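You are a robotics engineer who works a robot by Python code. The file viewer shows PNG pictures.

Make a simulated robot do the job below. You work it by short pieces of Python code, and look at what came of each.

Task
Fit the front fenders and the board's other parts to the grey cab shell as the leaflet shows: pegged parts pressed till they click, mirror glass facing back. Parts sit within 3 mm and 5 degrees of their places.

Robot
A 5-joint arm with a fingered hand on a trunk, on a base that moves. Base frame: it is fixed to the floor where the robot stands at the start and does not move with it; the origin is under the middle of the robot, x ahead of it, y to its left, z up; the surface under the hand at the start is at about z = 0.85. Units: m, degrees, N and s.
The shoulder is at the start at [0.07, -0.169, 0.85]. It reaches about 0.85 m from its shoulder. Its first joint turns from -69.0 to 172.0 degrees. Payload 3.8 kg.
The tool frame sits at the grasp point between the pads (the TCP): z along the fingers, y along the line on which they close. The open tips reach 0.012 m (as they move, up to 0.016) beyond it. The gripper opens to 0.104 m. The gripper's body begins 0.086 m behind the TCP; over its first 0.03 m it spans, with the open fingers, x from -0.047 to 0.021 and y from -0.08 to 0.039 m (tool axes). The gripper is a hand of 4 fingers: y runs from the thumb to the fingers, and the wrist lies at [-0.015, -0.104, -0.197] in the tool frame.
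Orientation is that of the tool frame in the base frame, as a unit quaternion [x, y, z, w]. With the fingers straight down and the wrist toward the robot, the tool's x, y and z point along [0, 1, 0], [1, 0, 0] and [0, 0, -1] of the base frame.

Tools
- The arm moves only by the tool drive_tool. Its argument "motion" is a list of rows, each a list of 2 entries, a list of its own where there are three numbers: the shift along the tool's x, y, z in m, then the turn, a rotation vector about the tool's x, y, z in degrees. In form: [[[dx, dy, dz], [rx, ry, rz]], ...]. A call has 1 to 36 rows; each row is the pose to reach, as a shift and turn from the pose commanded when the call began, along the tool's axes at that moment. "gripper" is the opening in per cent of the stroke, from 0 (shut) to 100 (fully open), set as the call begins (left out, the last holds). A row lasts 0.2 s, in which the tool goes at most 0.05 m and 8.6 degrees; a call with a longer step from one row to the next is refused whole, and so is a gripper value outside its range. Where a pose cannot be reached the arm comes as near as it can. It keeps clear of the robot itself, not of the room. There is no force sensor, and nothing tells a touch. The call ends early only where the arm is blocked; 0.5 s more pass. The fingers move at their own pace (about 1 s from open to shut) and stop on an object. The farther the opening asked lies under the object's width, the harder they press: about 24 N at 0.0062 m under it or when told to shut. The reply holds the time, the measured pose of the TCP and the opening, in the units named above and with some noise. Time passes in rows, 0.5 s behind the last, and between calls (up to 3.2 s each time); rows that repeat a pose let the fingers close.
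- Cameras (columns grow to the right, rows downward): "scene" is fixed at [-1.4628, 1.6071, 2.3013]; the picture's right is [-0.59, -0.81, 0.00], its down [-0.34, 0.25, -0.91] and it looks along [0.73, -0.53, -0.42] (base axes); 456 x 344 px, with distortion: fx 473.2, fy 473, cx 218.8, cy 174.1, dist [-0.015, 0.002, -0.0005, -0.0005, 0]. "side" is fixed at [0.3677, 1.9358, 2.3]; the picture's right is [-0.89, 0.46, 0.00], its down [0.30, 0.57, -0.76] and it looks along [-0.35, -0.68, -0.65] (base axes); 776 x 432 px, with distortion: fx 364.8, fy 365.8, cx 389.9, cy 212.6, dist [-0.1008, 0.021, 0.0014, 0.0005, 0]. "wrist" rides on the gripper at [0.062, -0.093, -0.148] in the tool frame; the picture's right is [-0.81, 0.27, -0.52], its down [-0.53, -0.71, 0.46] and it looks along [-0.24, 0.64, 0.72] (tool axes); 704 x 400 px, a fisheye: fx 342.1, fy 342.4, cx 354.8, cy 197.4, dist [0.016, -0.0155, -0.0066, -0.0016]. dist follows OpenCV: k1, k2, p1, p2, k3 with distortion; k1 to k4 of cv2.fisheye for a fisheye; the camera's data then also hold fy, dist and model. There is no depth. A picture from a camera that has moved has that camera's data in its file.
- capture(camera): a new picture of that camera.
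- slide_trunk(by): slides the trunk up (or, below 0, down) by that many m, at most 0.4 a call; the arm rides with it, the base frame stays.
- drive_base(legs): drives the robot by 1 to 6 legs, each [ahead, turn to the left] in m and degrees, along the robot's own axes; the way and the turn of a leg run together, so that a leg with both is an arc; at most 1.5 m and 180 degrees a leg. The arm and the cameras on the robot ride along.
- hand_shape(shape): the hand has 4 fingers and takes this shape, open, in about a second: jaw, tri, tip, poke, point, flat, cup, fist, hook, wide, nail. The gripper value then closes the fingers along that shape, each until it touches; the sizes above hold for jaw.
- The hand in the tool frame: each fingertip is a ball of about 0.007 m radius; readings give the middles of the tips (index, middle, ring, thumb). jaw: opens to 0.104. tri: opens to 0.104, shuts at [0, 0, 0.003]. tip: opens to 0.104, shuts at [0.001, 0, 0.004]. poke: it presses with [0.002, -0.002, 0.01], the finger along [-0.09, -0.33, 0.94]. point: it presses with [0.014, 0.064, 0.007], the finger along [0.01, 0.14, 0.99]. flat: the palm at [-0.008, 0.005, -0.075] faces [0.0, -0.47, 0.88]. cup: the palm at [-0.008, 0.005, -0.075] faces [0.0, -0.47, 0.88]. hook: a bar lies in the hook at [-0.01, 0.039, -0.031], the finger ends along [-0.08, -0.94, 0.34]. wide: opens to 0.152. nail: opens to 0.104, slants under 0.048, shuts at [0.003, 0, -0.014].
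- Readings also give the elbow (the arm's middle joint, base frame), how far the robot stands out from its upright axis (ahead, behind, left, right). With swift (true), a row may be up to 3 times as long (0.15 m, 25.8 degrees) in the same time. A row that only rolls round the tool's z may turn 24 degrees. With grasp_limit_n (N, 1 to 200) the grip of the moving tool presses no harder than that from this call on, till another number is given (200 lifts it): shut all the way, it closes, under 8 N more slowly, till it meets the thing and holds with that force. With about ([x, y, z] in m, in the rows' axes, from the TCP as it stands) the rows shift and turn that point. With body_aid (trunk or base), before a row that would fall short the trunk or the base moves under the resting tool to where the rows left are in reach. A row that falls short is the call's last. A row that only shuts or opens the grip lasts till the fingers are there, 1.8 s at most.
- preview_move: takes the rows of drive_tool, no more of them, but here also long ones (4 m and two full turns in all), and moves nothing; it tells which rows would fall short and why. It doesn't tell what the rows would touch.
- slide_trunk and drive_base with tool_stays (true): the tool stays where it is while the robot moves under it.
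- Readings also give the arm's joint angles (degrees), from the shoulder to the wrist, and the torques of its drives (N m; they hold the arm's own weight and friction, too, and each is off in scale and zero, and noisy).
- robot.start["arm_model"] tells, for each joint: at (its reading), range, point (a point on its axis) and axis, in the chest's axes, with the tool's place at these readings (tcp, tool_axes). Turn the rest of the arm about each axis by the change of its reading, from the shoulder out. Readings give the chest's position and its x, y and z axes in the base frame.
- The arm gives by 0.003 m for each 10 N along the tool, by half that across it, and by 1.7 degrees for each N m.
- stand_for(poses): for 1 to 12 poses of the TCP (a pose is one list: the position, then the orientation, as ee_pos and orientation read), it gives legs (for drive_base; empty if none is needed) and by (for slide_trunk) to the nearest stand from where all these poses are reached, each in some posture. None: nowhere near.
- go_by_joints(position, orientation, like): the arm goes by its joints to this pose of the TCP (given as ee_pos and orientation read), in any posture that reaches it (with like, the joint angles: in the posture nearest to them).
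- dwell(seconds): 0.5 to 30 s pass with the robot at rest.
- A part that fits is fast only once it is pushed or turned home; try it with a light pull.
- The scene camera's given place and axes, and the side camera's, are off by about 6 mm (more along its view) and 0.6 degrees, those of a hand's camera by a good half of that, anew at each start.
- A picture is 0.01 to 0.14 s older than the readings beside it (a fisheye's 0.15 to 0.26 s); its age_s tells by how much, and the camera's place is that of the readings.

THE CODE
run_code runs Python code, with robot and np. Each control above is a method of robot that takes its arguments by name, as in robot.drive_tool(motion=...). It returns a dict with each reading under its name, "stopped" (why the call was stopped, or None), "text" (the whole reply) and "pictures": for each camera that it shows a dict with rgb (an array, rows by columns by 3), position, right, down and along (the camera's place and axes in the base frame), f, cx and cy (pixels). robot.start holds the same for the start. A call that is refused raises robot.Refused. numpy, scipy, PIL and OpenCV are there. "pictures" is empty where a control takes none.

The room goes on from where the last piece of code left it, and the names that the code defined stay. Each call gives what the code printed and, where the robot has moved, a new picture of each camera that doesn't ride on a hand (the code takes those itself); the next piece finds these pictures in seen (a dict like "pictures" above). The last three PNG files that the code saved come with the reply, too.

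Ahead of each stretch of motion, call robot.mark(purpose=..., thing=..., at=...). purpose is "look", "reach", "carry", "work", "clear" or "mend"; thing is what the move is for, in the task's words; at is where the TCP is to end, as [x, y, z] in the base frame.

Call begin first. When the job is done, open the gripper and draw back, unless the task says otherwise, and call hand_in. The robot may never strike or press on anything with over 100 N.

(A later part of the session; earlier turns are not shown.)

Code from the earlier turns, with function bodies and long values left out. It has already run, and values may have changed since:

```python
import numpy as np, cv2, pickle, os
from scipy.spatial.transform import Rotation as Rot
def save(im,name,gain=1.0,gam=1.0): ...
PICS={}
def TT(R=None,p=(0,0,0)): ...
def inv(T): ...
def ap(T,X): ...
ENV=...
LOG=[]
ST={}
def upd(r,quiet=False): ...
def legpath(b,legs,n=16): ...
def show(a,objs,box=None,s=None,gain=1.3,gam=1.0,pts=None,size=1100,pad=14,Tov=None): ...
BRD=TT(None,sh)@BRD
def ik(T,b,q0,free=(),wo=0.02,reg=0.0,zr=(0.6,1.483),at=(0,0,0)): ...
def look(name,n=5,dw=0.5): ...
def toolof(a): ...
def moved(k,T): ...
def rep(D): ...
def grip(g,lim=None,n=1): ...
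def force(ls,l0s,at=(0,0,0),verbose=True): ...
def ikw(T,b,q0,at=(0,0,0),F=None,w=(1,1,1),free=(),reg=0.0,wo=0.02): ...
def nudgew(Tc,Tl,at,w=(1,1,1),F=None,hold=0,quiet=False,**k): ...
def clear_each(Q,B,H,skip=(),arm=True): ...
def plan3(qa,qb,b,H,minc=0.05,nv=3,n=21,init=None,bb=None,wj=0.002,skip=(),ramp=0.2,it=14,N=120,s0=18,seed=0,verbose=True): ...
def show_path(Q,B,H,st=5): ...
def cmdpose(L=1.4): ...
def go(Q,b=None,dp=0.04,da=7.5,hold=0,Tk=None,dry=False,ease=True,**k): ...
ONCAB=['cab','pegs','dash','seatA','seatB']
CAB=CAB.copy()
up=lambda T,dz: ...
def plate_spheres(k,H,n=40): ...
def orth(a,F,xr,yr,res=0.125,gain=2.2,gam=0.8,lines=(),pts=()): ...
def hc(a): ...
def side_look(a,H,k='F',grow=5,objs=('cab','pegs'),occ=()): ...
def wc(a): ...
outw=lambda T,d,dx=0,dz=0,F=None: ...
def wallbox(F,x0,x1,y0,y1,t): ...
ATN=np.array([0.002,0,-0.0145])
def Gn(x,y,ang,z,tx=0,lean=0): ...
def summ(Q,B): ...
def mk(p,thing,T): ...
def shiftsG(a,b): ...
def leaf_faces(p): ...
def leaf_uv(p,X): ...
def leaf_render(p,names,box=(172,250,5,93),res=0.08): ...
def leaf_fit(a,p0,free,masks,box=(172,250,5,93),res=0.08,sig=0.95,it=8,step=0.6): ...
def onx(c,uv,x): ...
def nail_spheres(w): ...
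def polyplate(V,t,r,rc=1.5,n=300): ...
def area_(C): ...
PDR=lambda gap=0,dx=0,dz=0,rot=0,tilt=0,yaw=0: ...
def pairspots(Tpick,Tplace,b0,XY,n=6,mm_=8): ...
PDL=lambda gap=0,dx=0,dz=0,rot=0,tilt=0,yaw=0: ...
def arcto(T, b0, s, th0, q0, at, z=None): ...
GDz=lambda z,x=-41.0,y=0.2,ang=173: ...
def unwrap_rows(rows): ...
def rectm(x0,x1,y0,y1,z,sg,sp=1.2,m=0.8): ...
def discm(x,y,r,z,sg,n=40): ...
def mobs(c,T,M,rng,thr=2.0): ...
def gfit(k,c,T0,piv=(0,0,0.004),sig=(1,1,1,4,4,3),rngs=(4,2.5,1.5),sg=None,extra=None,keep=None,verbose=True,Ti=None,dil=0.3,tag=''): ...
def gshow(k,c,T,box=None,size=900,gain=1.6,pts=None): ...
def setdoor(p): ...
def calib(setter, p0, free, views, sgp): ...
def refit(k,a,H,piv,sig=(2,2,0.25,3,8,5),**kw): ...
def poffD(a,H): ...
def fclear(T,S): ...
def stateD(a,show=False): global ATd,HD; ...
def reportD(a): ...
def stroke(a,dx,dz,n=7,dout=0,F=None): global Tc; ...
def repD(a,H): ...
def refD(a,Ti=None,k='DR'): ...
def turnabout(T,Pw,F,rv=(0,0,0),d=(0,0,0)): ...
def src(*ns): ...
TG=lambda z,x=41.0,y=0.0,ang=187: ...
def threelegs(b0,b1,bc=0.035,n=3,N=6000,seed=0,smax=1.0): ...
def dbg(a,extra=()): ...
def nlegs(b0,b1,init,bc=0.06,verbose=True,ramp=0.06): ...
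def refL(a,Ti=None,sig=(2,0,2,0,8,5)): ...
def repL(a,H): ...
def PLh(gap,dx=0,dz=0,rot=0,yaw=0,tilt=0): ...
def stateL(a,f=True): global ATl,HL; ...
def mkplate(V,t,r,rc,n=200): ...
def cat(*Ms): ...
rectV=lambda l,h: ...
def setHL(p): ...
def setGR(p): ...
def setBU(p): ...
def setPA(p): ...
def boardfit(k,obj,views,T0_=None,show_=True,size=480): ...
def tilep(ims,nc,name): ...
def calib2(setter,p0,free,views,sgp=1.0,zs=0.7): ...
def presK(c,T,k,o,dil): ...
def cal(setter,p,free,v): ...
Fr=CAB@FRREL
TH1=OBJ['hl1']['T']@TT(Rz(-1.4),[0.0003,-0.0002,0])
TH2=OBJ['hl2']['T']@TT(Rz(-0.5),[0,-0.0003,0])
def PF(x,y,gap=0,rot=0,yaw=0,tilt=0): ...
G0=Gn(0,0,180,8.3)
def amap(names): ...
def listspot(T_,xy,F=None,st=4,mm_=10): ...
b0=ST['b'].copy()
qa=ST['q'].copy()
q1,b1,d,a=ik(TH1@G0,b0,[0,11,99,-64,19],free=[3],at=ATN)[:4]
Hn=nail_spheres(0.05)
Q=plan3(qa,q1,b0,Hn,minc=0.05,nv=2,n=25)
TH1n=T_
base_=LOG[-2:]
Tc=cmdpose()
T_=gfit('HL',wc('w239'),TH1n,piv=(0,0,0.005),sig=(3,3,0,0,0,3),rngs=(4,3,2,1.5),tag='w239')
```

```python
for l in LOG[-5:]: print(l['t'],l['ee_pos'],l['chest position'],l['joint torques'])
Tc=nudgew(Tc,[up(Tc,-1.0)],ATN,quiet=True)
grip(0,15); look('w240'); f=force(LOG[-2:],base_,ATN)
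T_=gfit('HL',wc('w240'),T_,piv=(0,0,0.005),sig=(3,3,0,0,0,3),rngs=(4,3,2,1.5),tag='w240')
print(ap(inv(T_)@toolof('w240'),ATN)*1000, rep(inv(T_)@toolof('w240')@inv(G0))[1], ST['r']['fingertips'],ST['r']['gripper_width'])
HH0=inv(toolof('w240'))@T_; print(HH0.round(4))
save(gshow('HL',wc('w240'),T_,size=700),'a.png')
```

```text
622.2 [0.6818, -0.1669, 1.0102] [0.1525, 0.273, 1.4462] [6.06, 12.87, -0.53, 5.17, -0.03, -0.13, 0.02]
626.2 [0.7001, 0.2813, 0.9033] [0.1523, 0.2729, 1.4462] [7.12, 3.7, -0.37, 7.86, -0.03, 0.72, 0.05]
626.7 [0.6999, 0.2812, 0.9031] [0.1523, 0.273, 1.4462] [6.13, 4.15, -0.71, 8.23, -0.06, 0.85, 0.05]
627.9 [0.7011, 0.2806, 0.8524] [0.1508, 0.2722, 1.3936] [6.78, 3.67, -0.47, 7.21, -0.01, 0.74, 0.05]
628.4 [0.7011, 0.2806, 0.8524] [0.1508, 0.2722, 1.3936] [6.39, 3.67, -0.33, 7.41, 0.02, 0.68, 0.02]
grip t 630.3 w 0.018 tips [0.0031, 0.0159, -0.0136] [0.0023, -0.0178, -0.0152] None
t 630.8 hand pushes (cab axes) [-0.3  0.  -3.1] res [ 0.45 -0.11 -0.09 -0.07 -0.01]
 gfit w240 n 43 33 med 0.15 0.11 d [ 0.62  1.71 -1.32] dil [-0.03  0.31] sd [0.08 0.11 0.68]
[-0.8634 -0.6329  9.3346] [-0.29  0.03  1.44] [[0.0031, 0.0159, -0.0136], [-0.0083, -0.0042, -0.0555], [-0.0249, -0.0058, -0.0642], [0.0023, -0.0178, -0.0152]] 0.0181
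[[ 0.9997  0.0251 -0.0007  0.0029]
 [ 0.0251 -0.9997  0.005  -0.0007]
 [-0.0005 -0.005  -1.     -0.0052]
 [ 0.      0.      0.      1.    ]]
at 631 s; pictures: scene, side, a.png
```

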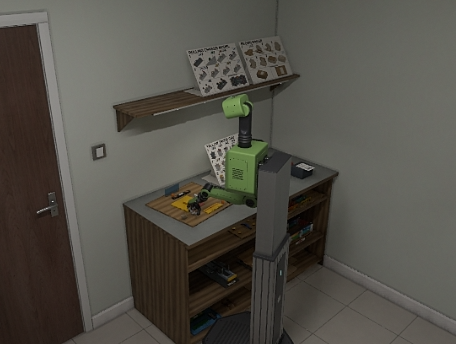

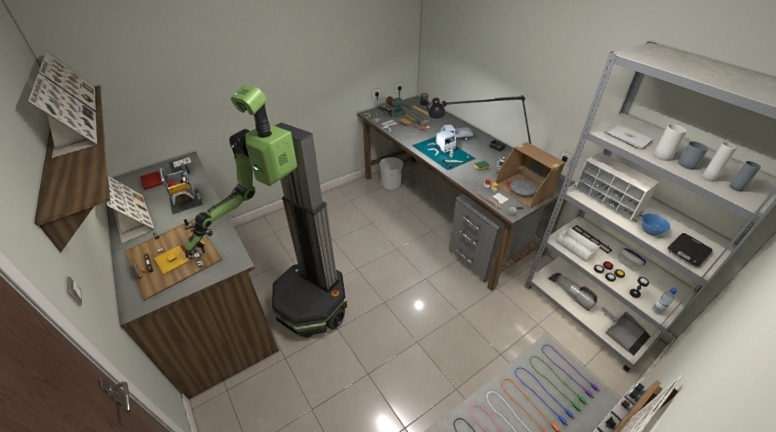

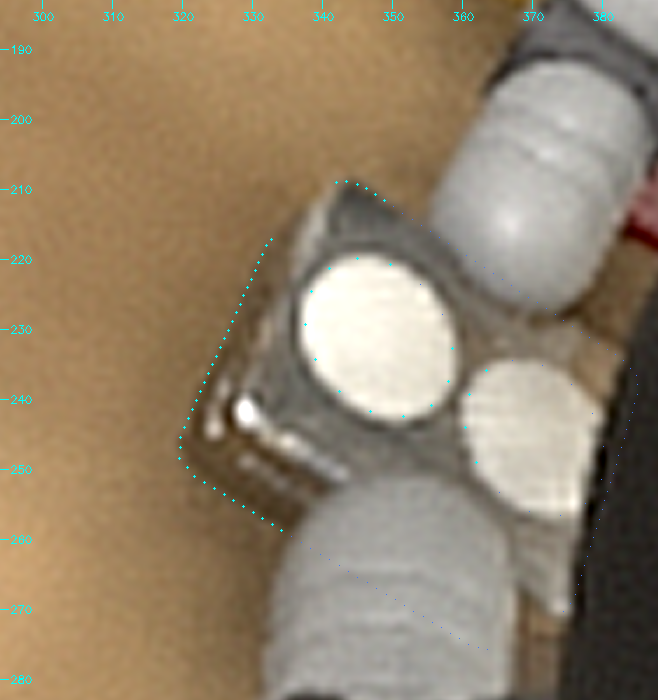

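```python
ENV.pop('p_hl1',None)
Tpl=PF(-56.1,-17.3,4)@inv(HH0); mk('carry','headlight',Tpl)
upd(robot.slide_trunk(by=0.055),True); look('w241'); Tc=cmdpose(); ST['bb']=ST['b'].copy()
PVH=(0,0,0.008)
HH=gfit('HL',hc('w241'),HH0,piv=PVH,sig=(2,0,2,0,0,5),rngs=(4,3,2,1.5),tag='w241'); print(ST['r']['gripper_width'])
b0=ST['b'].copy(); qa=ST['q'].copy()
q2,b2,d,a=ik(Tpl,np.r_[b0[:2],17,b0[3]],[-30,53,64,14,-120],free=[2],at=ATN)[:4]; print(q2.round(1),b2.round(3),d,a)
HnH=np.r_[nail_spheres(0.02),plate_spheres('HL',HH,16)]
Tpre=outw(Tpl,45,0,10,F=Fr); qpre=ikw(Tpre,b2,q2,at=ATN,F=Fr,w=(1,1,3))[0]; print(qpre.round(1))
legs=[[0,round(b2[2]-b0[2],1)]]; B_=legpath(b0,legs); show_path(np.tile(qa,(len(B_),1)),B_,HnH,st=5)
Q=plan3(qa,qpre,b2,HnH,minc=0.05,nv=2,n=25); show_path(Q,np.tile(b2,(len(Q),1)),HnH,st=5)
save(gshow('HL',hc('w241'),HH,size=700),'a.png')
```

```text
gfit w241 n 37 31 med 0.24 0.16 d [ 0.14  0.11 -0.26] dil [-0.32  0.32] sd [0.1  0.16 0.71]
0.0176
[ -30.8   53.7   67.1   11.  -121.3] [ 0.152  0.273 15.409  1.448] 1.9229626863835638e-13 1.4165112924106834e-14
[ -44.3   62.9   71.5   16.9 -115.9]
[[ -1.     13.     94.    -58.     22.      0.701   0.283   0.904   0.045]
 [ -1.     13.     94.    -58.     22.      0.7     0.237   0.904   0.044]
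 [ -1.     13.     94.    -58.     22.      0.695   0.192   0.904   0.043]
 [ -1.     13.     94.    -58.     22.      0.687   0.147   0.904   0.043]]
len 0.14 {'bench': 0.0587, 'board': 0.0521, 'p_panel': 0.0435, 'p_roof': 0.0455, 'p_horn': 0.0459} self 0.063 margin 36
plan cost 0.79 len 0.42 (direct 0.38) minclear 0.042 mid 0.055 margin 17 self 0.063
[[  -1.      13.      94.     -58.      22.       0.687    0.147    0.904    0.043]
 [  -8.      20.     102.     -51.       6.       0.682    0.095    0.933    0.067]
 [ -17.      28.     105.     -40.     -10.       0.666    0.042    0.943    0.069]
 [ -26.      36.     104.     -26.     -26.       0.643   -0.005    0.942    0.079]
 [ -35.      45.     100.     -11.     -43.       0.616   -0.047    0.938    0.073]
 [ -43.      52.      94.       3.     -61.       0.591   -0.088    0.936    0.063]
 [ -48.      58.      86.      13.     -78.       0.578   -0.13     0.941    0.055]
 [ -49.      62.      79.      19.     -97.       0.583   -0.174    0.952    0.057]
 [ -44.      63.      71.      17.    -116.       0.611   -0.222    0.965    0.042]]
len 0.42 {'bench': 0.0551, 'board': 0.0521, 'c_floor': 0.0456, 'c_front': 0.0416, 'c_sideL': 0.0487, 'c_fpL': 0.0594, 'p_panel': 0.0435, 'a_F2a': 0.0518, 'a_doorL': 0.0586} self 0.063 margin 17
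at 633 s; pictures: scene, side, a.png
```

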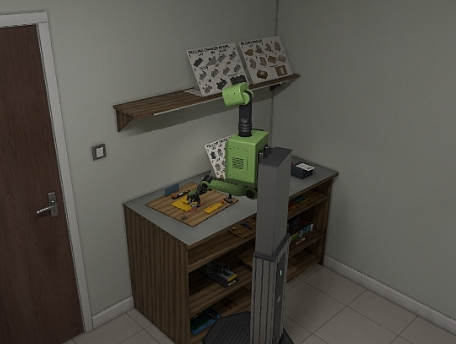

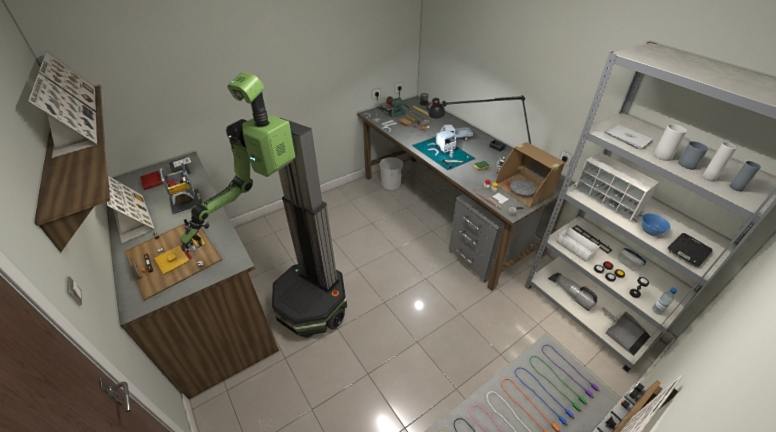

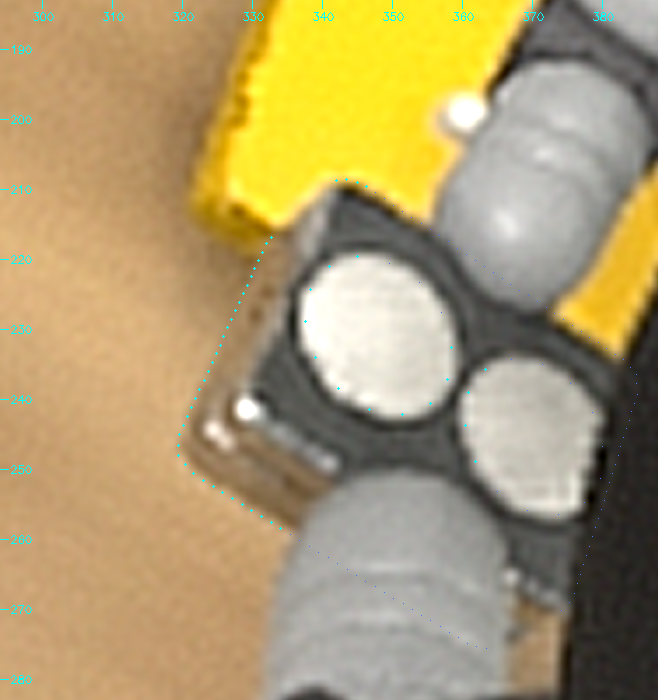

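```python
upd(robot.drive_base(legs=legs)); b2=ST['b'].copy(); Tc=cmdpose(); ST['bb']=b2.copy()
print(ikw(Tpl,b2,q2,at=ATN,F=Fr,w=(1,1,3))[::3])
qpre=ikw(Tpre,b2,qpre,at=ATN,F=Fr,w=(1,1,3))[0]; Q=Q+np.linspace(0,1,len(Q))[:,None]*(qpre-Q[-1])
Tc=go(Q,b2,Tk=Tc); side_look('w242',HH,k='HL')
tilep([show('w242',['cab','pegs'],size=950),cv2.resize(np.clip(PICS['w242']['rgb']*1.3,0,255),None,fx=1.35,fy=1.35).astype(np.uint8)],2,'a.png')
```

```text
t 634.2 stop None tcp [0.687, 0.1468, 0.9049] q [ -1.2  12.9  94.  -57.8  21.8] b [ 0.1517  0.2723 15.5094  1.4477] w 0.0176 tq [7.31 4.43 8.68 0.72 0.07]
(array([ -30.8932,   53.8326,   67.1071,   10.9547, -121.1405]), array([-0.1031,  0.0825, -0.0064]))
rows 28 t 640.3 None q [ -44.1   62.5   71.1   16.9 -116.1] w 0.0176 tq [-0.24 11.05  1.92  0.61 -0.04] err [ 1.06 -0.77 -1.47] []
cam w242 coarse 0.80 [ 0.3  0.6  0.2 -1.1 -1.2 -2.2] [733, 339]
at 641 s; pictures: scene, side, a.png
```

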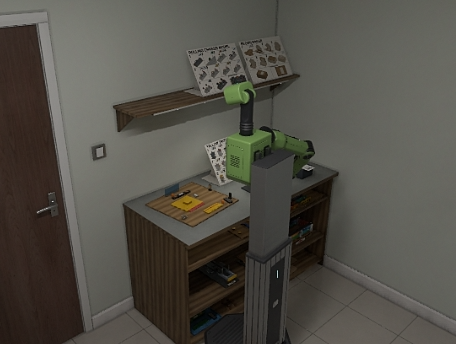

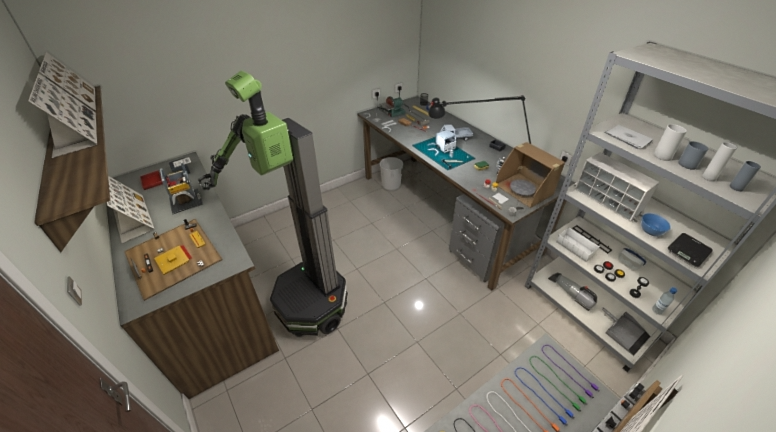

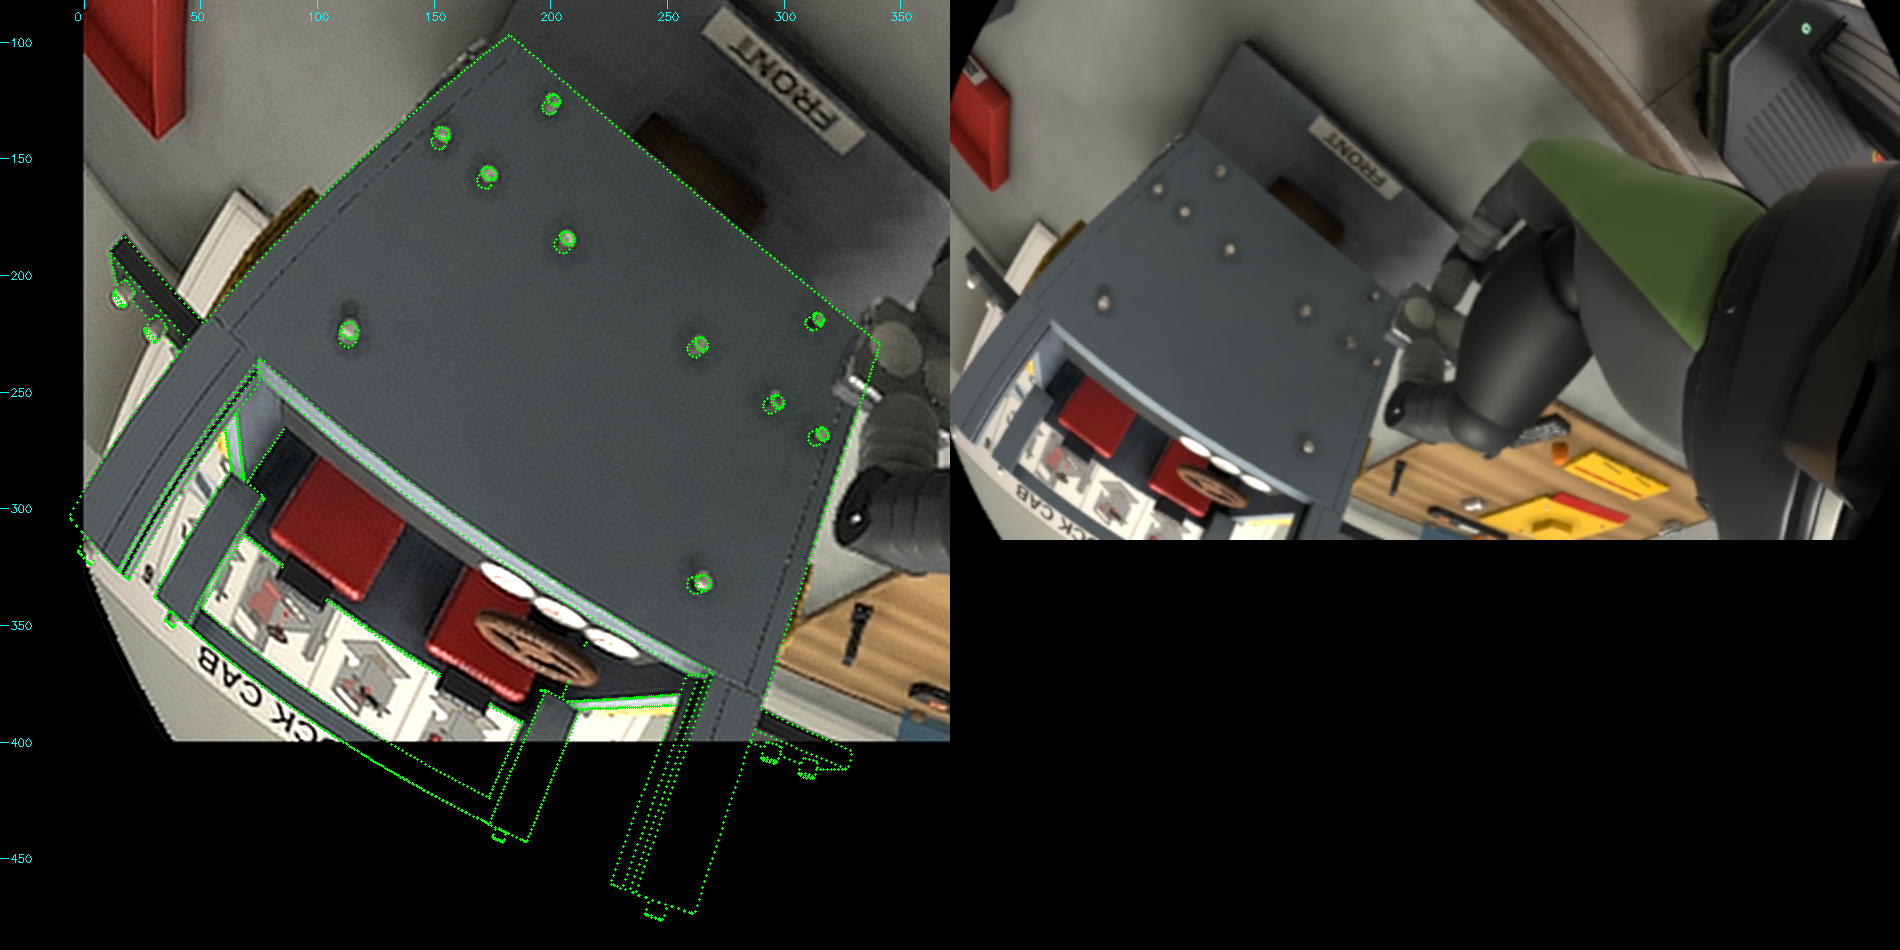

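```python
PEGF=[(s*47.9,39) for s in(-1,1)]+[(s*22,-17.4) for s in(-1,1)]+[(s*x,-17.3) for s in(-1,1) for x in (48.1,64.1)]+[(s*49.9,-51.3) for s in(-1,1)]
th=np.linspace(0,6.283,24)
im=orth('w242',Fr@TT(None,[0,0,0.0043]),(-85,85),(-70,60),res=0.09,gain=2.2,lines=[np.c_[x+2.05*np.cos(th),y+2.05*np.sin(th)] for x,y in PEGF]); save(im,'a.png')
HHn=gfit('HL',hc('w242'),HH,piv=PVH,sig=(2,0,2,0,0,5),rngs=(2,1.5),tag='w242'); save(gshow('HL',hc('w242'),HH,size=700,gain=3),'b.png')
```

```text
gfit w242 n 40 36 med 0.16 0.21 d [-0.06 -0.33 -0.71] dil [-0.01  0.29] sd [0.11 0.19 0.88]
at 641 s; pictures: a.png, b.png
```

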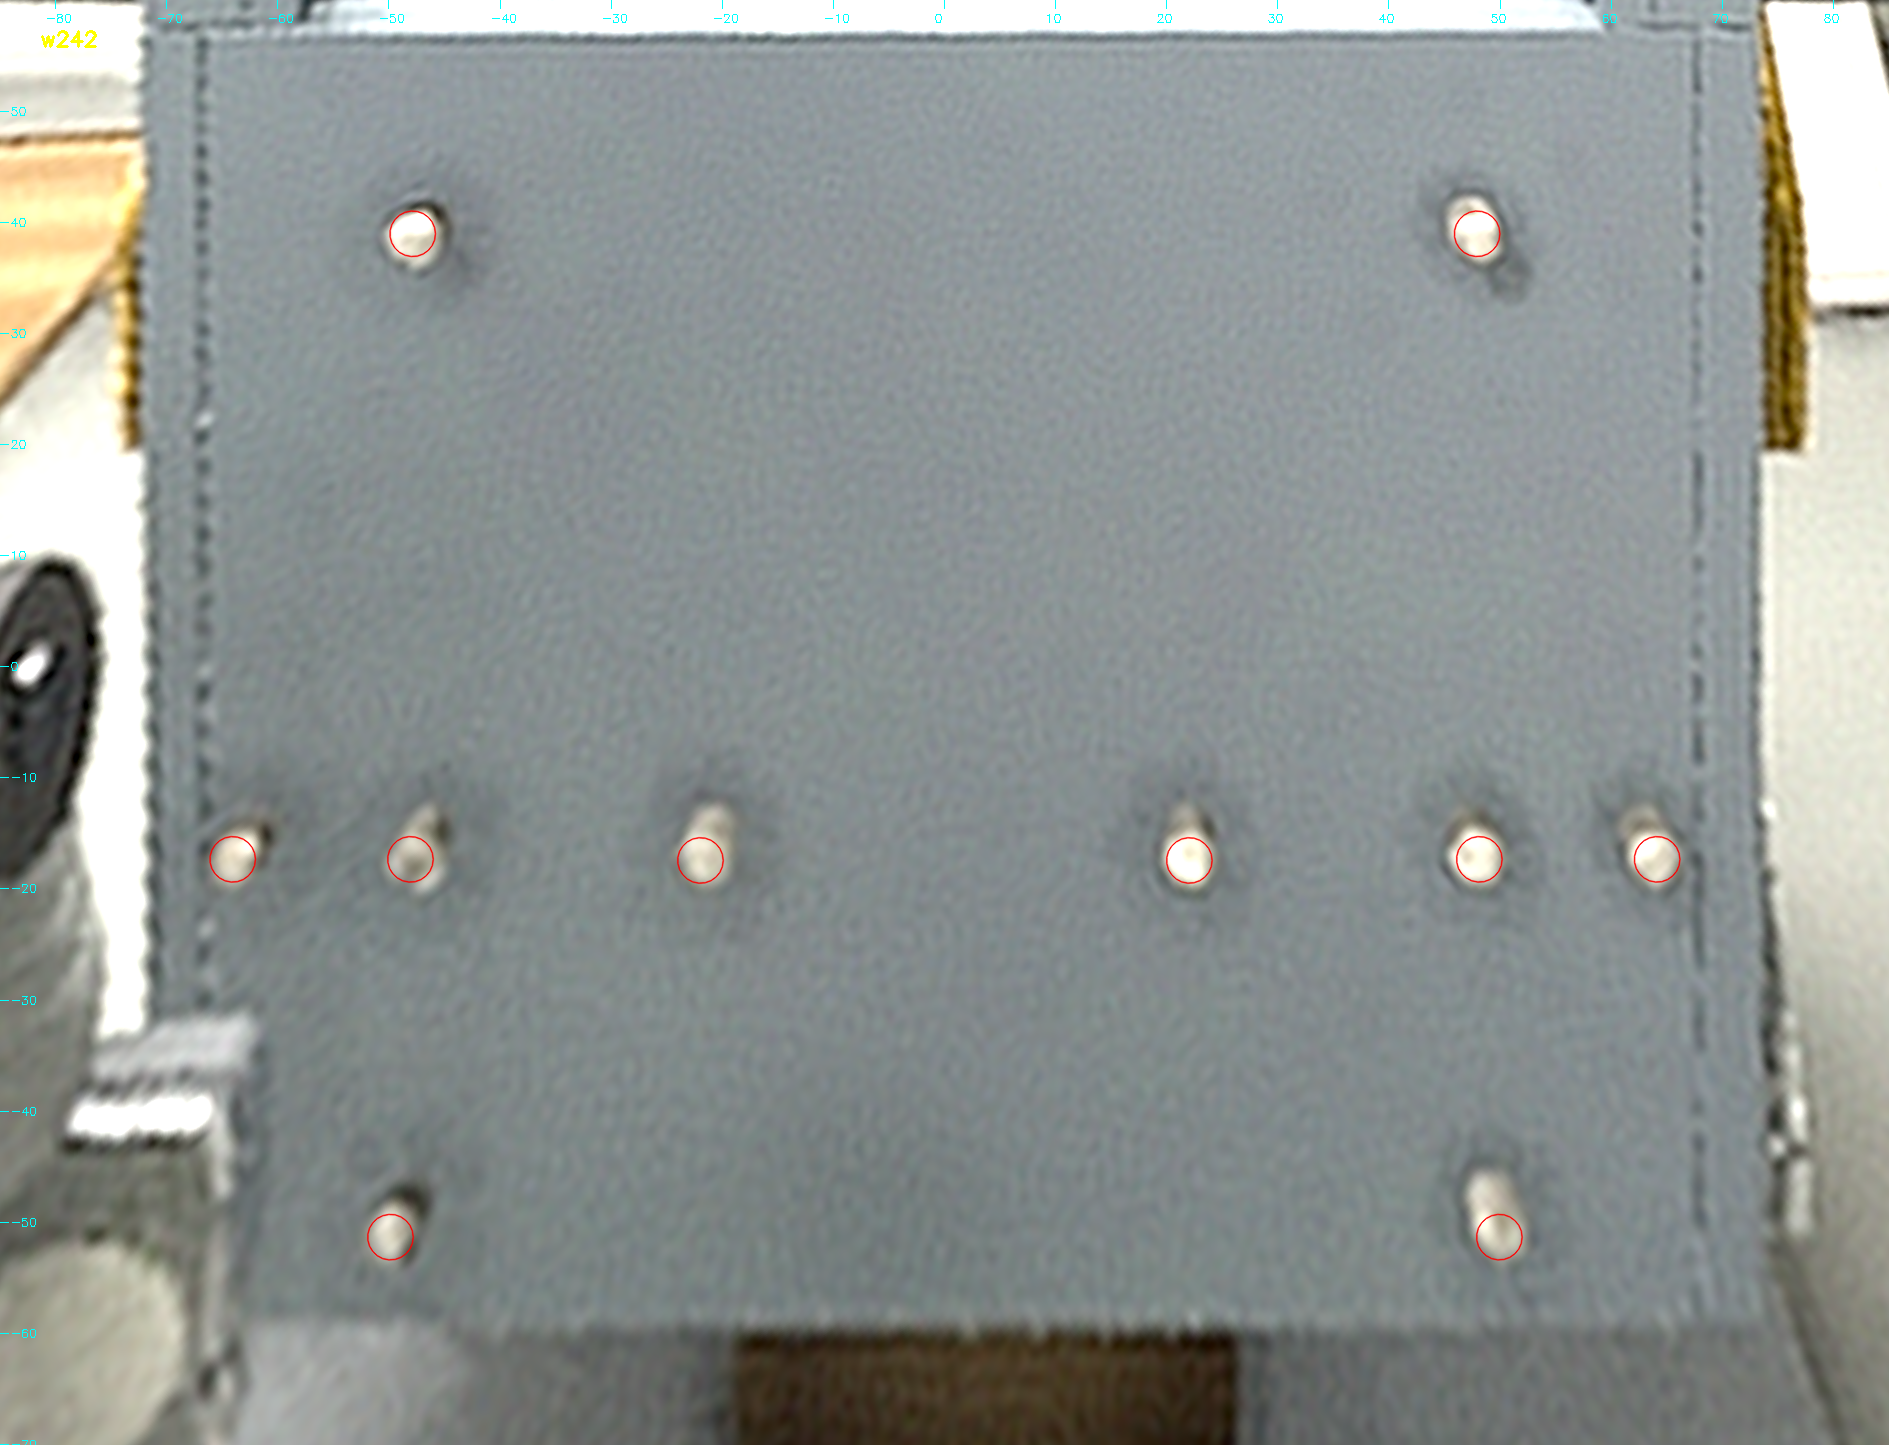

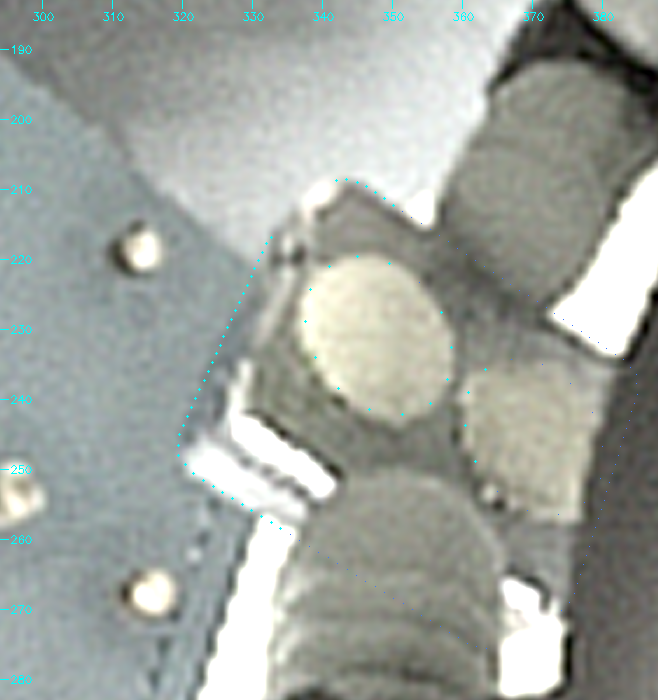

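```python
CUR={}
def setpart(k,H,Href_,piv_,sig,holes,Pl,F):
    CUR.update(k=k,H=H,Href=Href_,piv=piv_,sig=sig,holes=np.array(holes)/1000,Pl=Pl,F=F,at=ap(H,np.mean(np.array(holes)/1000,0)),objs=('cab','pegs'),occ=(),rngs=(3,2,1.5),dil=0.4)
def state(a,f=True,new=True,fitH=True):
    k=CUR['k']; F=CUR['F']
    if new: side_look(a,CUR['H'],k=k,objs=CUR['objs'],occ=CUR['occ'])
    if fitH: CUR['H']=gfit(k,hc(a),CUR['Href'],piv=CUR['piv'],sig=CUR['sig'],rngs=CUR['rngs'],tag=a,Ti=CUR['H'],dil=CUR['dil'])
    H=CUR['H']; CUR['at']=ap(H,CUR['holes'].mean(0)); P=toolof(a)@H; o=(ap(P,CUR['holes'])-ap(CUR['Pl'],CUR['holes']))@F[:3,:3]*1000
    r=np.degrees(Rot.from_matrix(F[:3,:3].T@P[:3,:3]@CUR['Pl'][:3,:3].T@F[:3,:3]).as_rotvec())
    print(a,'holes',o.round(2).tolist(),'deg',r.round(2),'cmd-cam',((Tc[:3,3]-toolof(a)[:3,3])@F[:3,:3]*1000).round(1),'w',ST['r']['gripper_width'],'F',(F[:3,:3].T@CAB[:3,:3]@force(LOG[-2:],base_,CUR['at'],verbose=False)).round(1) if f else ''); CUR['a']=a; CUR['o']=o; CUR['r']=r; return o,r
def step(ds,rv=(0,0,0),w=(1,1,3),**k):
    # ds: list of shifts (mm, in the wall's frame) from the present command; rv is spread over the rows
    global Tc
    Tk=Tc.copy(); Pp=ap(Tk,CUR['at']); n=len(ds)
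    Tc=nudgew(Tc,[turnabout(Tk,Pp,CUR['F'],rv=np.array(rv)*(i+1)/n,d=d) for i,d in enumerate(ds)],CUR['at'],w=w,F=CUR['F'],**k)
def ramp(d,n): return [np.array(d,float)*(i+1)/n for i in range(n)]
setpart('HL',HH,HH0,PVH,(2,0,2,0,0,5),[(-8,0,0),(8,0,0)],PF(-56.1,-17.3),Fr)
o,r=state('w242',f=False,new=False)
d_=np.array([0,0,8.0])-o.mean(0); step([d_*t for t in (0.35,0.7,0.9,1.0)],rv=-r); o,r=state('w243',f=False); base_=LOG[-2:]
tilep([show('w243',['cab','pegs'],size=950),gshow('HL',hc('w243'),CUR['H'],size=700,gain=3)],2,'a.png')
```

```text
gfit w242 n 41 36 med 0.19 0.22 d [ 0.08 -0.23 -1.03] dil [-0.01  0.3 ] sd [0.11 0.19 0.89]
w242 holes [[1.2, 10.04, 49.95], [1.01, 9.46, 47.52]] deg [-7.77  8.83 -1.48] cmd-cam [-2.6 -1.1  0. ] w 0.0176 F 
end q [ -32.1   54.3   68.2   10.2 -121.6] mm 0.00 deg [-0.77  0.62 -0.05]
nudge t 642.5 None w 0.0176 tq [ 0.82 11.68  3.63  0.48 -0.04] []
cam w243 coarse 0.78 [-1.  -0.1  1.8 -2.1 -2.6 -1.4] [709, 252]
 gfit w243 n 43 37 med 0.17 0.17 d [-0.5  -0.35  1.59] dil [0.28 0.18] sd [0.1  0.15 0.7 ]
w243 holes [[-2.2, -0.54, 7.23], [-2.22, 0.16, 7.01]] deg [-0.78  0.78  2.52] cmd-cam [-0.9 -0.9  0.8] w 0.0176 F
at 643 s; pictures: scene, side, a.png
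```

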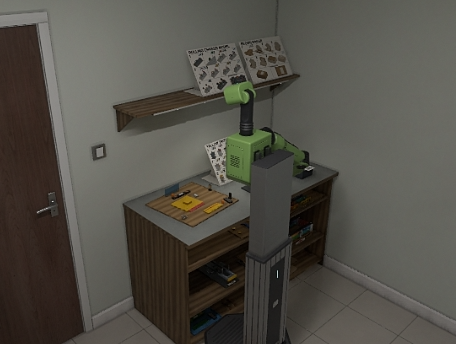

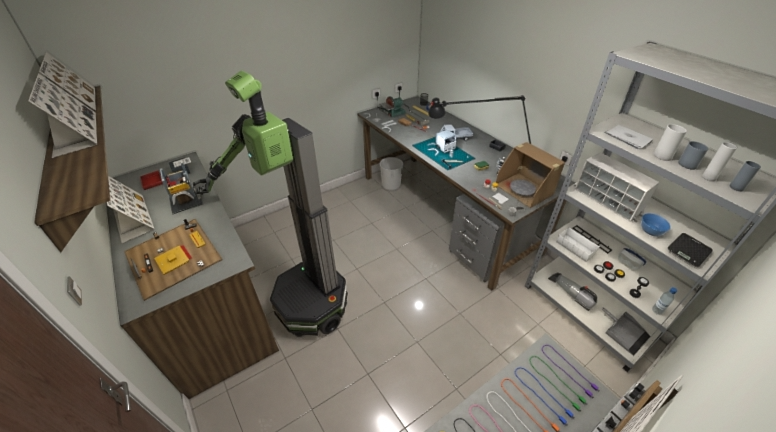

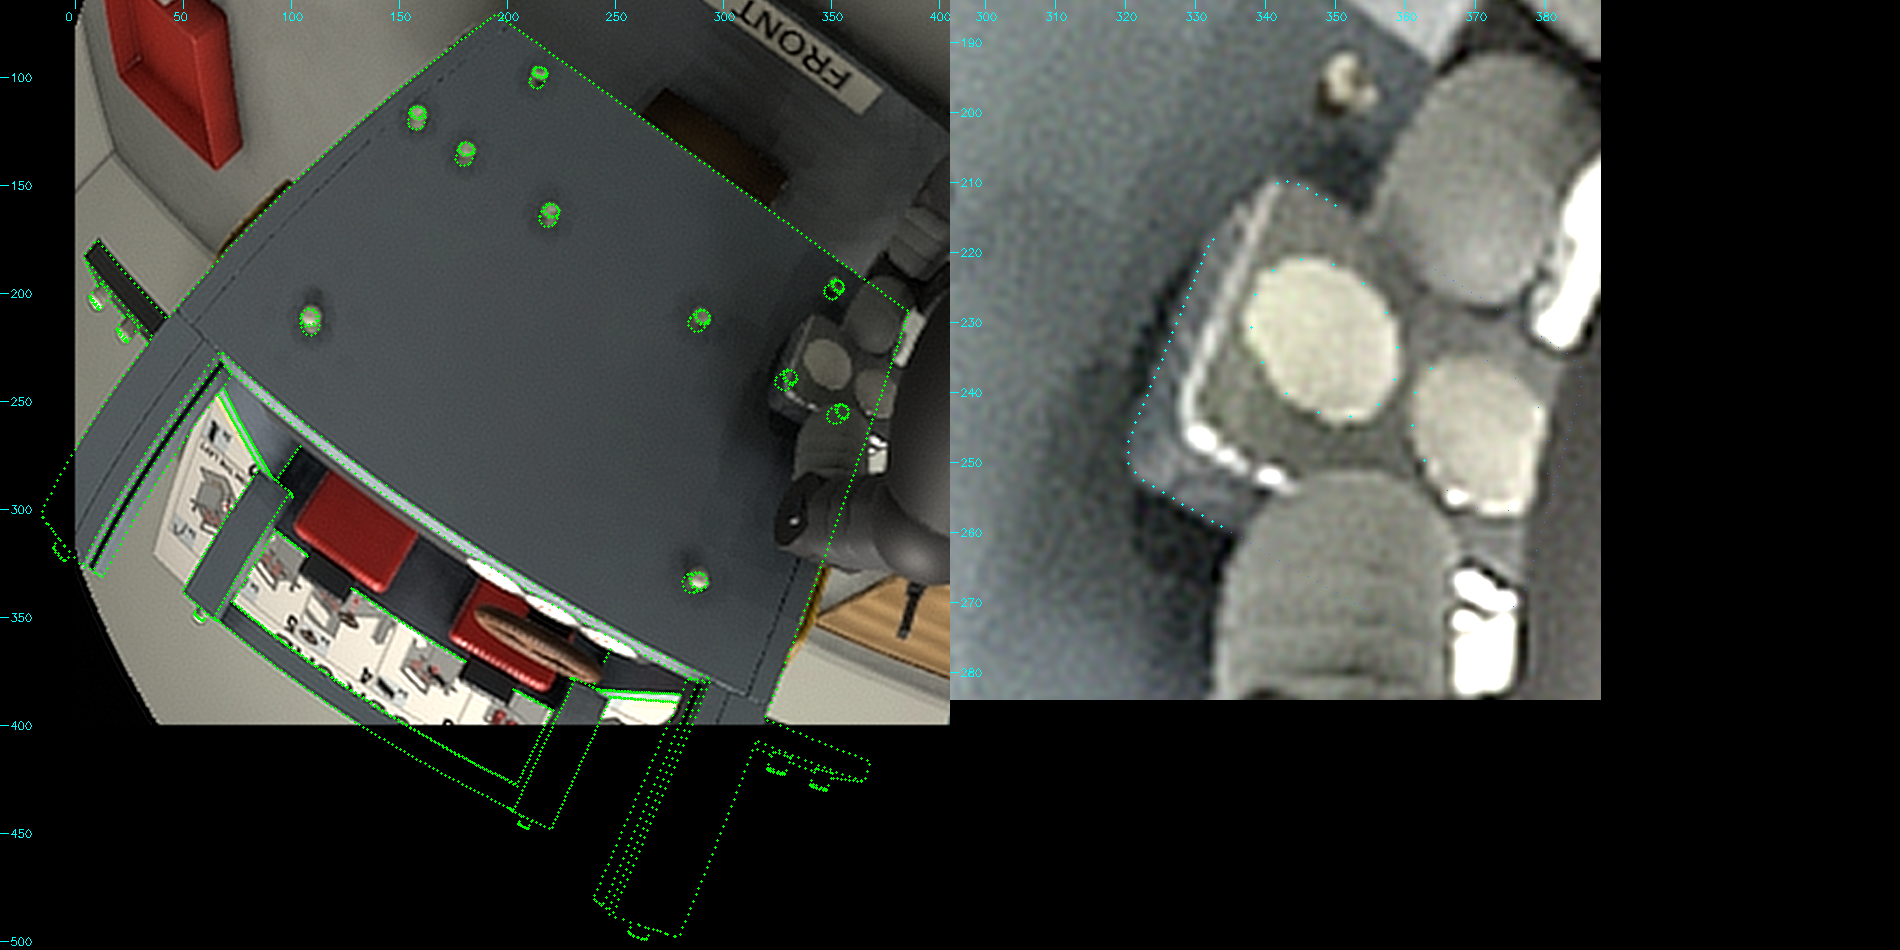

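```python
step([(1.3,0.1,-0.5),(2.3,0.2,-1.2),(2.3,0.2,-2.3)],rv=(0,0,-2.2)); o,r=state('w244')
```

```text
end q [ -31.    53.7   66.6   12.2 -120.1] mm 0.00 deg [ 1.15 -1.02  0.08]
nudge t 644.0 None w 0.0176 tq [-0.03 12.71  3.61  0.66  0.  ] []
cam w244 coarse 0.78 [-0.4 -0.2  0.1 -2.5 -2.2 -0.9] [646, 250]
 gfit w244 n 43 37 med 0.13 0.10 d [-0.51 -0.33  1.8 ] dil [0.32 0.15] sd [0.09 0.15 0.68]
w244 holes [[0.89, -1.23, 5.62], [0.89, -1.05, 5.65]] deg [ 0.63 -0.12  0.66] cmd-cam [-1.7  0.2 -0. ] w 0.0176 F [0.5 5.  4. ]
at 645 s; pictures: scene, side
```

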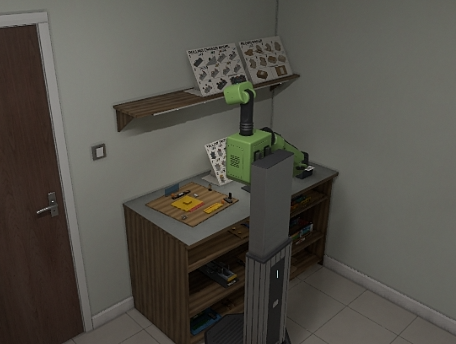

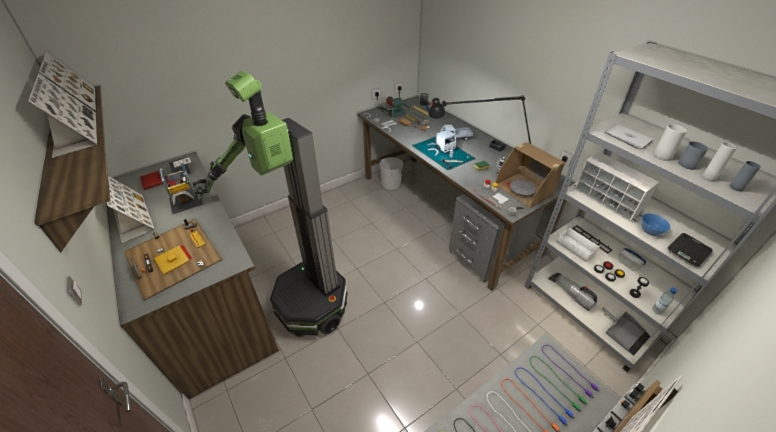

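```python
step([(-0.6,0.8,-0.5),(-0.6,0.8,-1.5)]); o,r=state('w245')
```

```text
end q [ -30.9   53.7   66.8   11.9 -120. ] mm 0.00 deg [ 0.07 -0.07  0.  ]
nudge t 645.5 None w 0.0176 tq [ 1.39 12.22  3.59  0.84 -0.03] []
cam w245 coarse 0.77 [ 0.3 -0.2  1.  -0.4 -1.7 -3.2] [678, 248]
 gfit w245 n 43 35 med 0.16 0.13 d [-0.57 -0.08  1.34] dil [0.4  0.18] sd [0.1  0.16 0.74]
w245 holes [[-0.07, 0.2, 3.85], [-0.07, 0.26, 3.89]] deg [ 0.68 -0.16  0.25] cmd-cam [-1.4 -0.4  0.5] w 0.0176 F [-0.4  2.4  1.3]
at 646 s; pictures: scene, side
```

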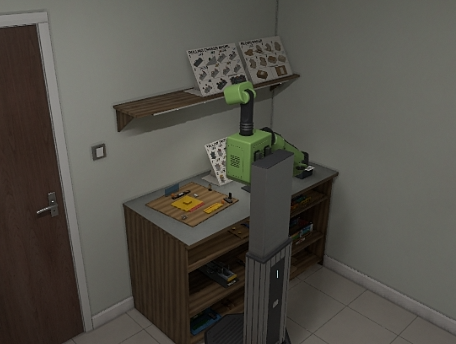

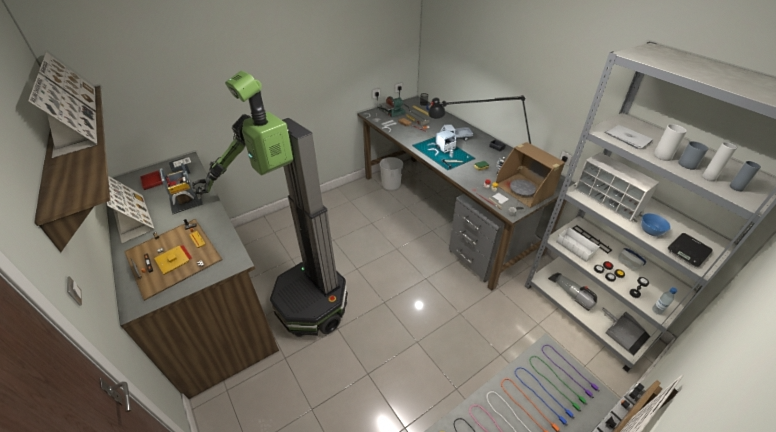

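```python
base_=LOG[-2:]
step(ramp((0,0,-3.0),3)); o,r=state('w246')
```

```text
end q [ -30.1   53.3   66.5   11.7 -120.3] mm 0.00 deg [ 0.42 -0.37  0.03]
nudge t 646.6 None w 0.0179 tq [ 1.65 13.66  4.22  0.65  0.02] []
cam w246 coarse 0.78 [-1.2  0.9  0.7 -3.2  0.4 -2.9] [662, 246]
 gfit w246 n 43 34 med 0.19 0.12 d [-0.65  0.06  1.88] dil [0.19 0.22] sd [0.1  0.18 0.89]
w246 holes [[0.41, -0.17, 1.07], [0.41, 0.01, 1.23]] deg [ 0.55 -0.58  0.63] cmd-cam [-2.  -0.   0.3] w 0.0179 F [ 1.1  0.3 -1.9]
at 647 s; pictures: scene, side
```

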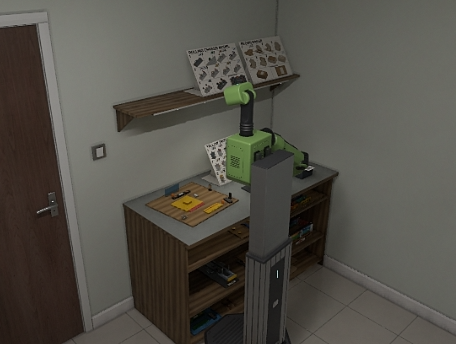

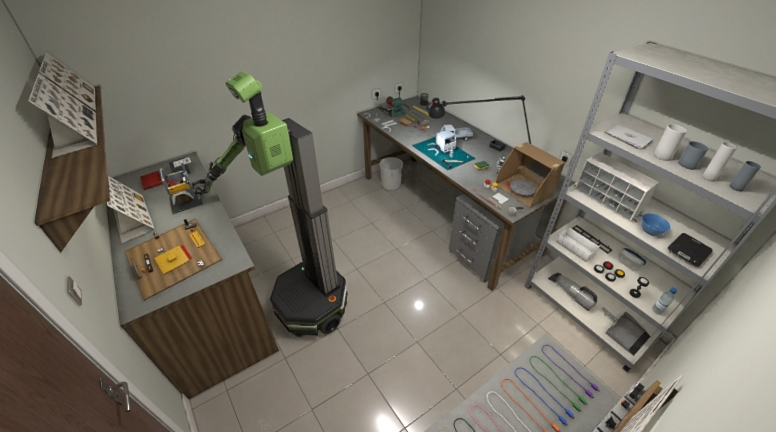

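```python
mk('work','headlight',Tc)
step(ramp((0,0,-3.8),4)); o,r=state('w247')
step([(0,0,2.0),(0,0,3.6),(0,0,4.8)]); o,r=state('w248')
```

```text
end q [ -29.1   52.8   66.    11.5 -120.7] mm 0.00 deg [ 0.52 -0.46  0.03]
nudge t 648.1 None w 0.018 tq [ 1.89 12.75  5.03  0.88  0.  ] []
cam w247 coarse 0.79 [-0.3  0.9  0.8 -1.8 -1.3 -2.2] [660, 251]
 gfit w247 n 38 35 med 0.30 0.14 d [-0.61 -0.32  2.68] dil [-0.03  0.28] sd [0.11 0.2  1.05]
w247 holes [[0.44, -0.71, -0.3], [0.43, -0.34, -0.03]] deg [ 1.1  -0.99  1.33] cmd-cam [-2.   0.4 -2.5] w 0.018 F [ 0.1 -1.6 -3.7]
end q [ -30.4   53.5   66.6   11.8 -120.2] mm 0.00 deg [-0.66  0.59 -0.04]
nudge t 649.3 None w 0.0177 tq [-0.15 14.02  3.23  0.79  0.07] []
cam w248 coarse 0.77 [-0.7 -0.7  0.2 -1.  -0.4 -2.5] [654, 258]
 gfit w248 n 39 36 med 0.16 0.10 d [-0.59 -0.32  1.9 ] dil [0.02 0.21] sd [0.11 0.16 0.87]
w248 holes [[0.58, -0.11, 0.35], [0.58, 0.05, 0.48]] deg [ 0.95 -0.47  0.59] cmd-cam [-2.1 -0.1  1.7] w 0.0176 F [1.1 5.4 4.1]
at 650 s; pictures: scene, side
```

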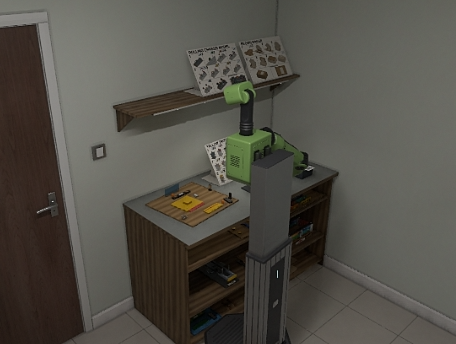

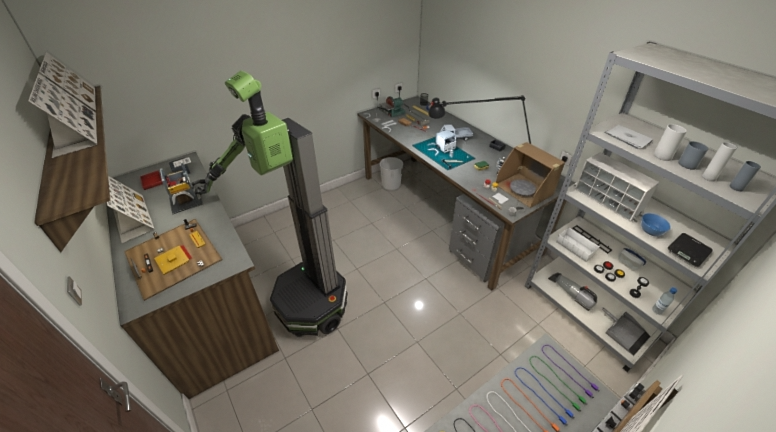

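```python
step([(0,0,1.0),(0,0,2.0)]); o,r=state('w249')
def seatfit(k,a,Pl,F,sig=(2,2,0,0,0,3),dil=0.3):
    T_=gfit(k,wc(a),Pl,piv=(0,0,0),sig=sig,rngs=(3,2,1.5),verbose=False,dil=dil); print(a,'if flush:',((T_[:3,3]-Pl[:3,3])@F[:3,:3]*1000).round(2),rep(inv(Pl)@T_)[1]); return T_
for a in ('w246','w247','w248','w249'): seatfit('HL',a,CUR['Pl'],Fr)
```

```text
end q [ -30.9   53.7   66.8   11.9 -120. ] mm 0.00 deg [-0.28  0.25 -0.02]
nudge t 650.6 None w 0.0172 tq [-1.03 11.15  3.75  0.95 -0.05] []
cam w249 coarse 0.77 [-1.  -0.   0.7 -1.6 -0.9 -2.8] [677, 241]
 gfit w249 n 37 33 med 0.21 0.13 d [-0.5  -0.37  1.34] dil [-0.01  0.2 ] sd [0.1  0.17 0.81]
w249 holes [[0.71, 0.15, 0.91], [0.71, 0.16, 0.88]] deg [0.38 0.1  0.03] cmd-cam [-2.1 -0.3  3.2] w 0.0172 F [-1.4  2.   5.2]
w246 if flush: [-0.11 -1.05 -0.  ] [-0.    0.    0.76]
w247 if flush: [ 0.32 -0.69  0.  ] [-0.   -0.    1.53]
w248 if flush: [ 0.35 -0.51  0.  ] [-0.   -0.    0.71]
w249 if flush: [ 0.4  -0.54  0.  ] [-0.   -0.    0.15]
at 651 s; pictures: scene, side
```

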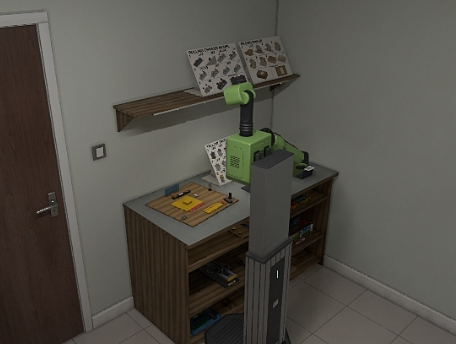

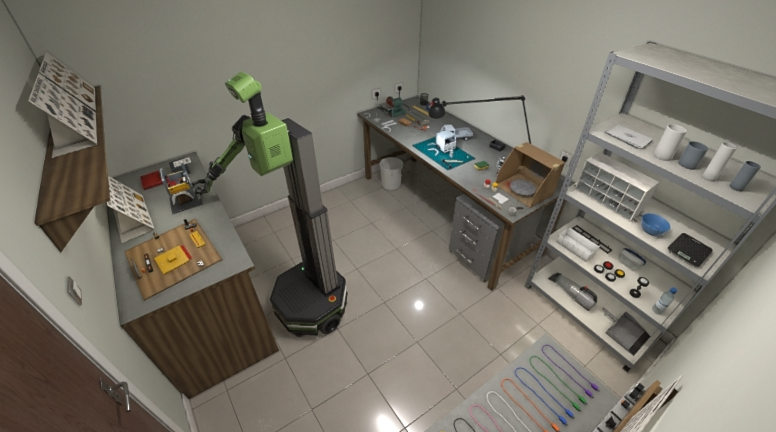

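```python
moved('hl1',PF(-56.1,-17.3)); ONCAB.append('hl1'); ENV['a_hl1']=wallbox(Fr,-71,-41,-29,-5.5,10.5)
G90=Gn(0,0,-90,8.3); print((TH2@G90)[:3,:3].round(2))
print('pick'); listspot(TH2@G90,ST['b'][:2],st=2)
for rot in (0,180):
    T_=PF(56.1,-17.3,3,rot=rot)@G90; print('place',rot,T_[:3,1].round(2)); listspot(T_,ST['b'][:2],F=Fr,st=2)
```

```text
[[-0.09  1.    0.  ]
 [ 1.    0.09  0.  ]
 [ 0.    0.   -1.  ]]
pick
    [-54.  59.  44.   3. 122.] [80.14  1.38] m [12.] cons [ 0.3  -0.93  0.2 ] sing [0.034]
    [ 53.  -5.  38. -55.  -5.] [-2.91  1.24] m [18.] cons [-0.82  0.03 -0.57] sing [0.035]
    [ 53.  -5.  47. -64.  -5.] [-2.48  1.2 ] m [18.] cons [-0.83  0.03 -0.56] sing [0.044]
    [ 54.  -5.  53. -70.  -4.] [-2.25  1.16] m [18.] cons [-0.83  0.03 -0.56] sing [0.048]
    [ 57.  -5.  56. -76.  -4.] [-2.16  1.12] m [18.] cons [-0.83  0.02 -0.56] sing [0.05]
    [ 60.  -5.  58. -81.  -4.] [-2.23  1.08] m [18.] cons [-0.83  0.01 -0.56] sing [0.05]
    [125. 137.  56. -89. -41.] [112.54   1.06] m [10.] cons [-0.83  0.15 -0.54] sing [0.047]
    [124. 136.  57. -91. -40.] [111.92   1.04] m [11.] cons [-0.83  0.11 -0.54] sing [0.048]
place 0 [ 0.08 -1.    0.  ]
    [ 33.  18.  24.  32. 105.] [-22.54   1.36] m [12.] cons [0.1  0.99 0.05] sing [0.015]
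    [ 27.  18.  45.  17. 106.] [-24.41   1.32] m [33.] cons [-0.13  0.99 -0.11] sing [0.032]
    [ 24.  19.  58.   7. 108.] [-24.67   1.28] m [42.] cons [-0.19  0.97 -0.15] sing [0.04]
    [ 22.  22.  68.  -1. 110.] [-24.29   1.24] m [45.] cons [-0.25  0.95 -0.19] sing [0.045]
    [ 21.  25.  76.  -9. 113.] [-23.37   1.2 ] m [48.] cons [-0.29  0.93 -0.23] sing [0.048]
    [ 20.  29.  83. -16. 117.] [-21.87   1.16] m [52.] cons [-0.37  0.89 -0.29] sing [0.05]
    [ 19.  35.  90. -23. 123.] [-19.68   1.12] m [49.] cons [-0.45  0.82 -0.34] sing [0.052]
    [ 18.  43.  95. -29. 131.] [-16.8    1.08] m [41.] cons [-0.55  0.71 -0.43] sing [0.052]
    [ 15.  54.  99. -33. 142.] [-13.5    1.04] m [30.] cons [-0.66  0.53 -0.52] sing [0.05]
    [ 10.  67. 103. -37. 155.] [-10.51   1.  ] m [17.] cons [-0.76  0.23 -0.61] sing [0.041]
place 180 [-0.08  1.    0.  ]
    [-5. 82. 26. 96. -9.] [10.55  1.06] m [14.] cons [ 0.08  0.99 -0.09] sing [0.092]
    [-3. 86. 33. 91. -5.] [7.76 1.02] m [21.] cons [ 0.03  1.   -0.08] sing [0.092]
at 651 s; pictures: none, as the robot has not moved
```

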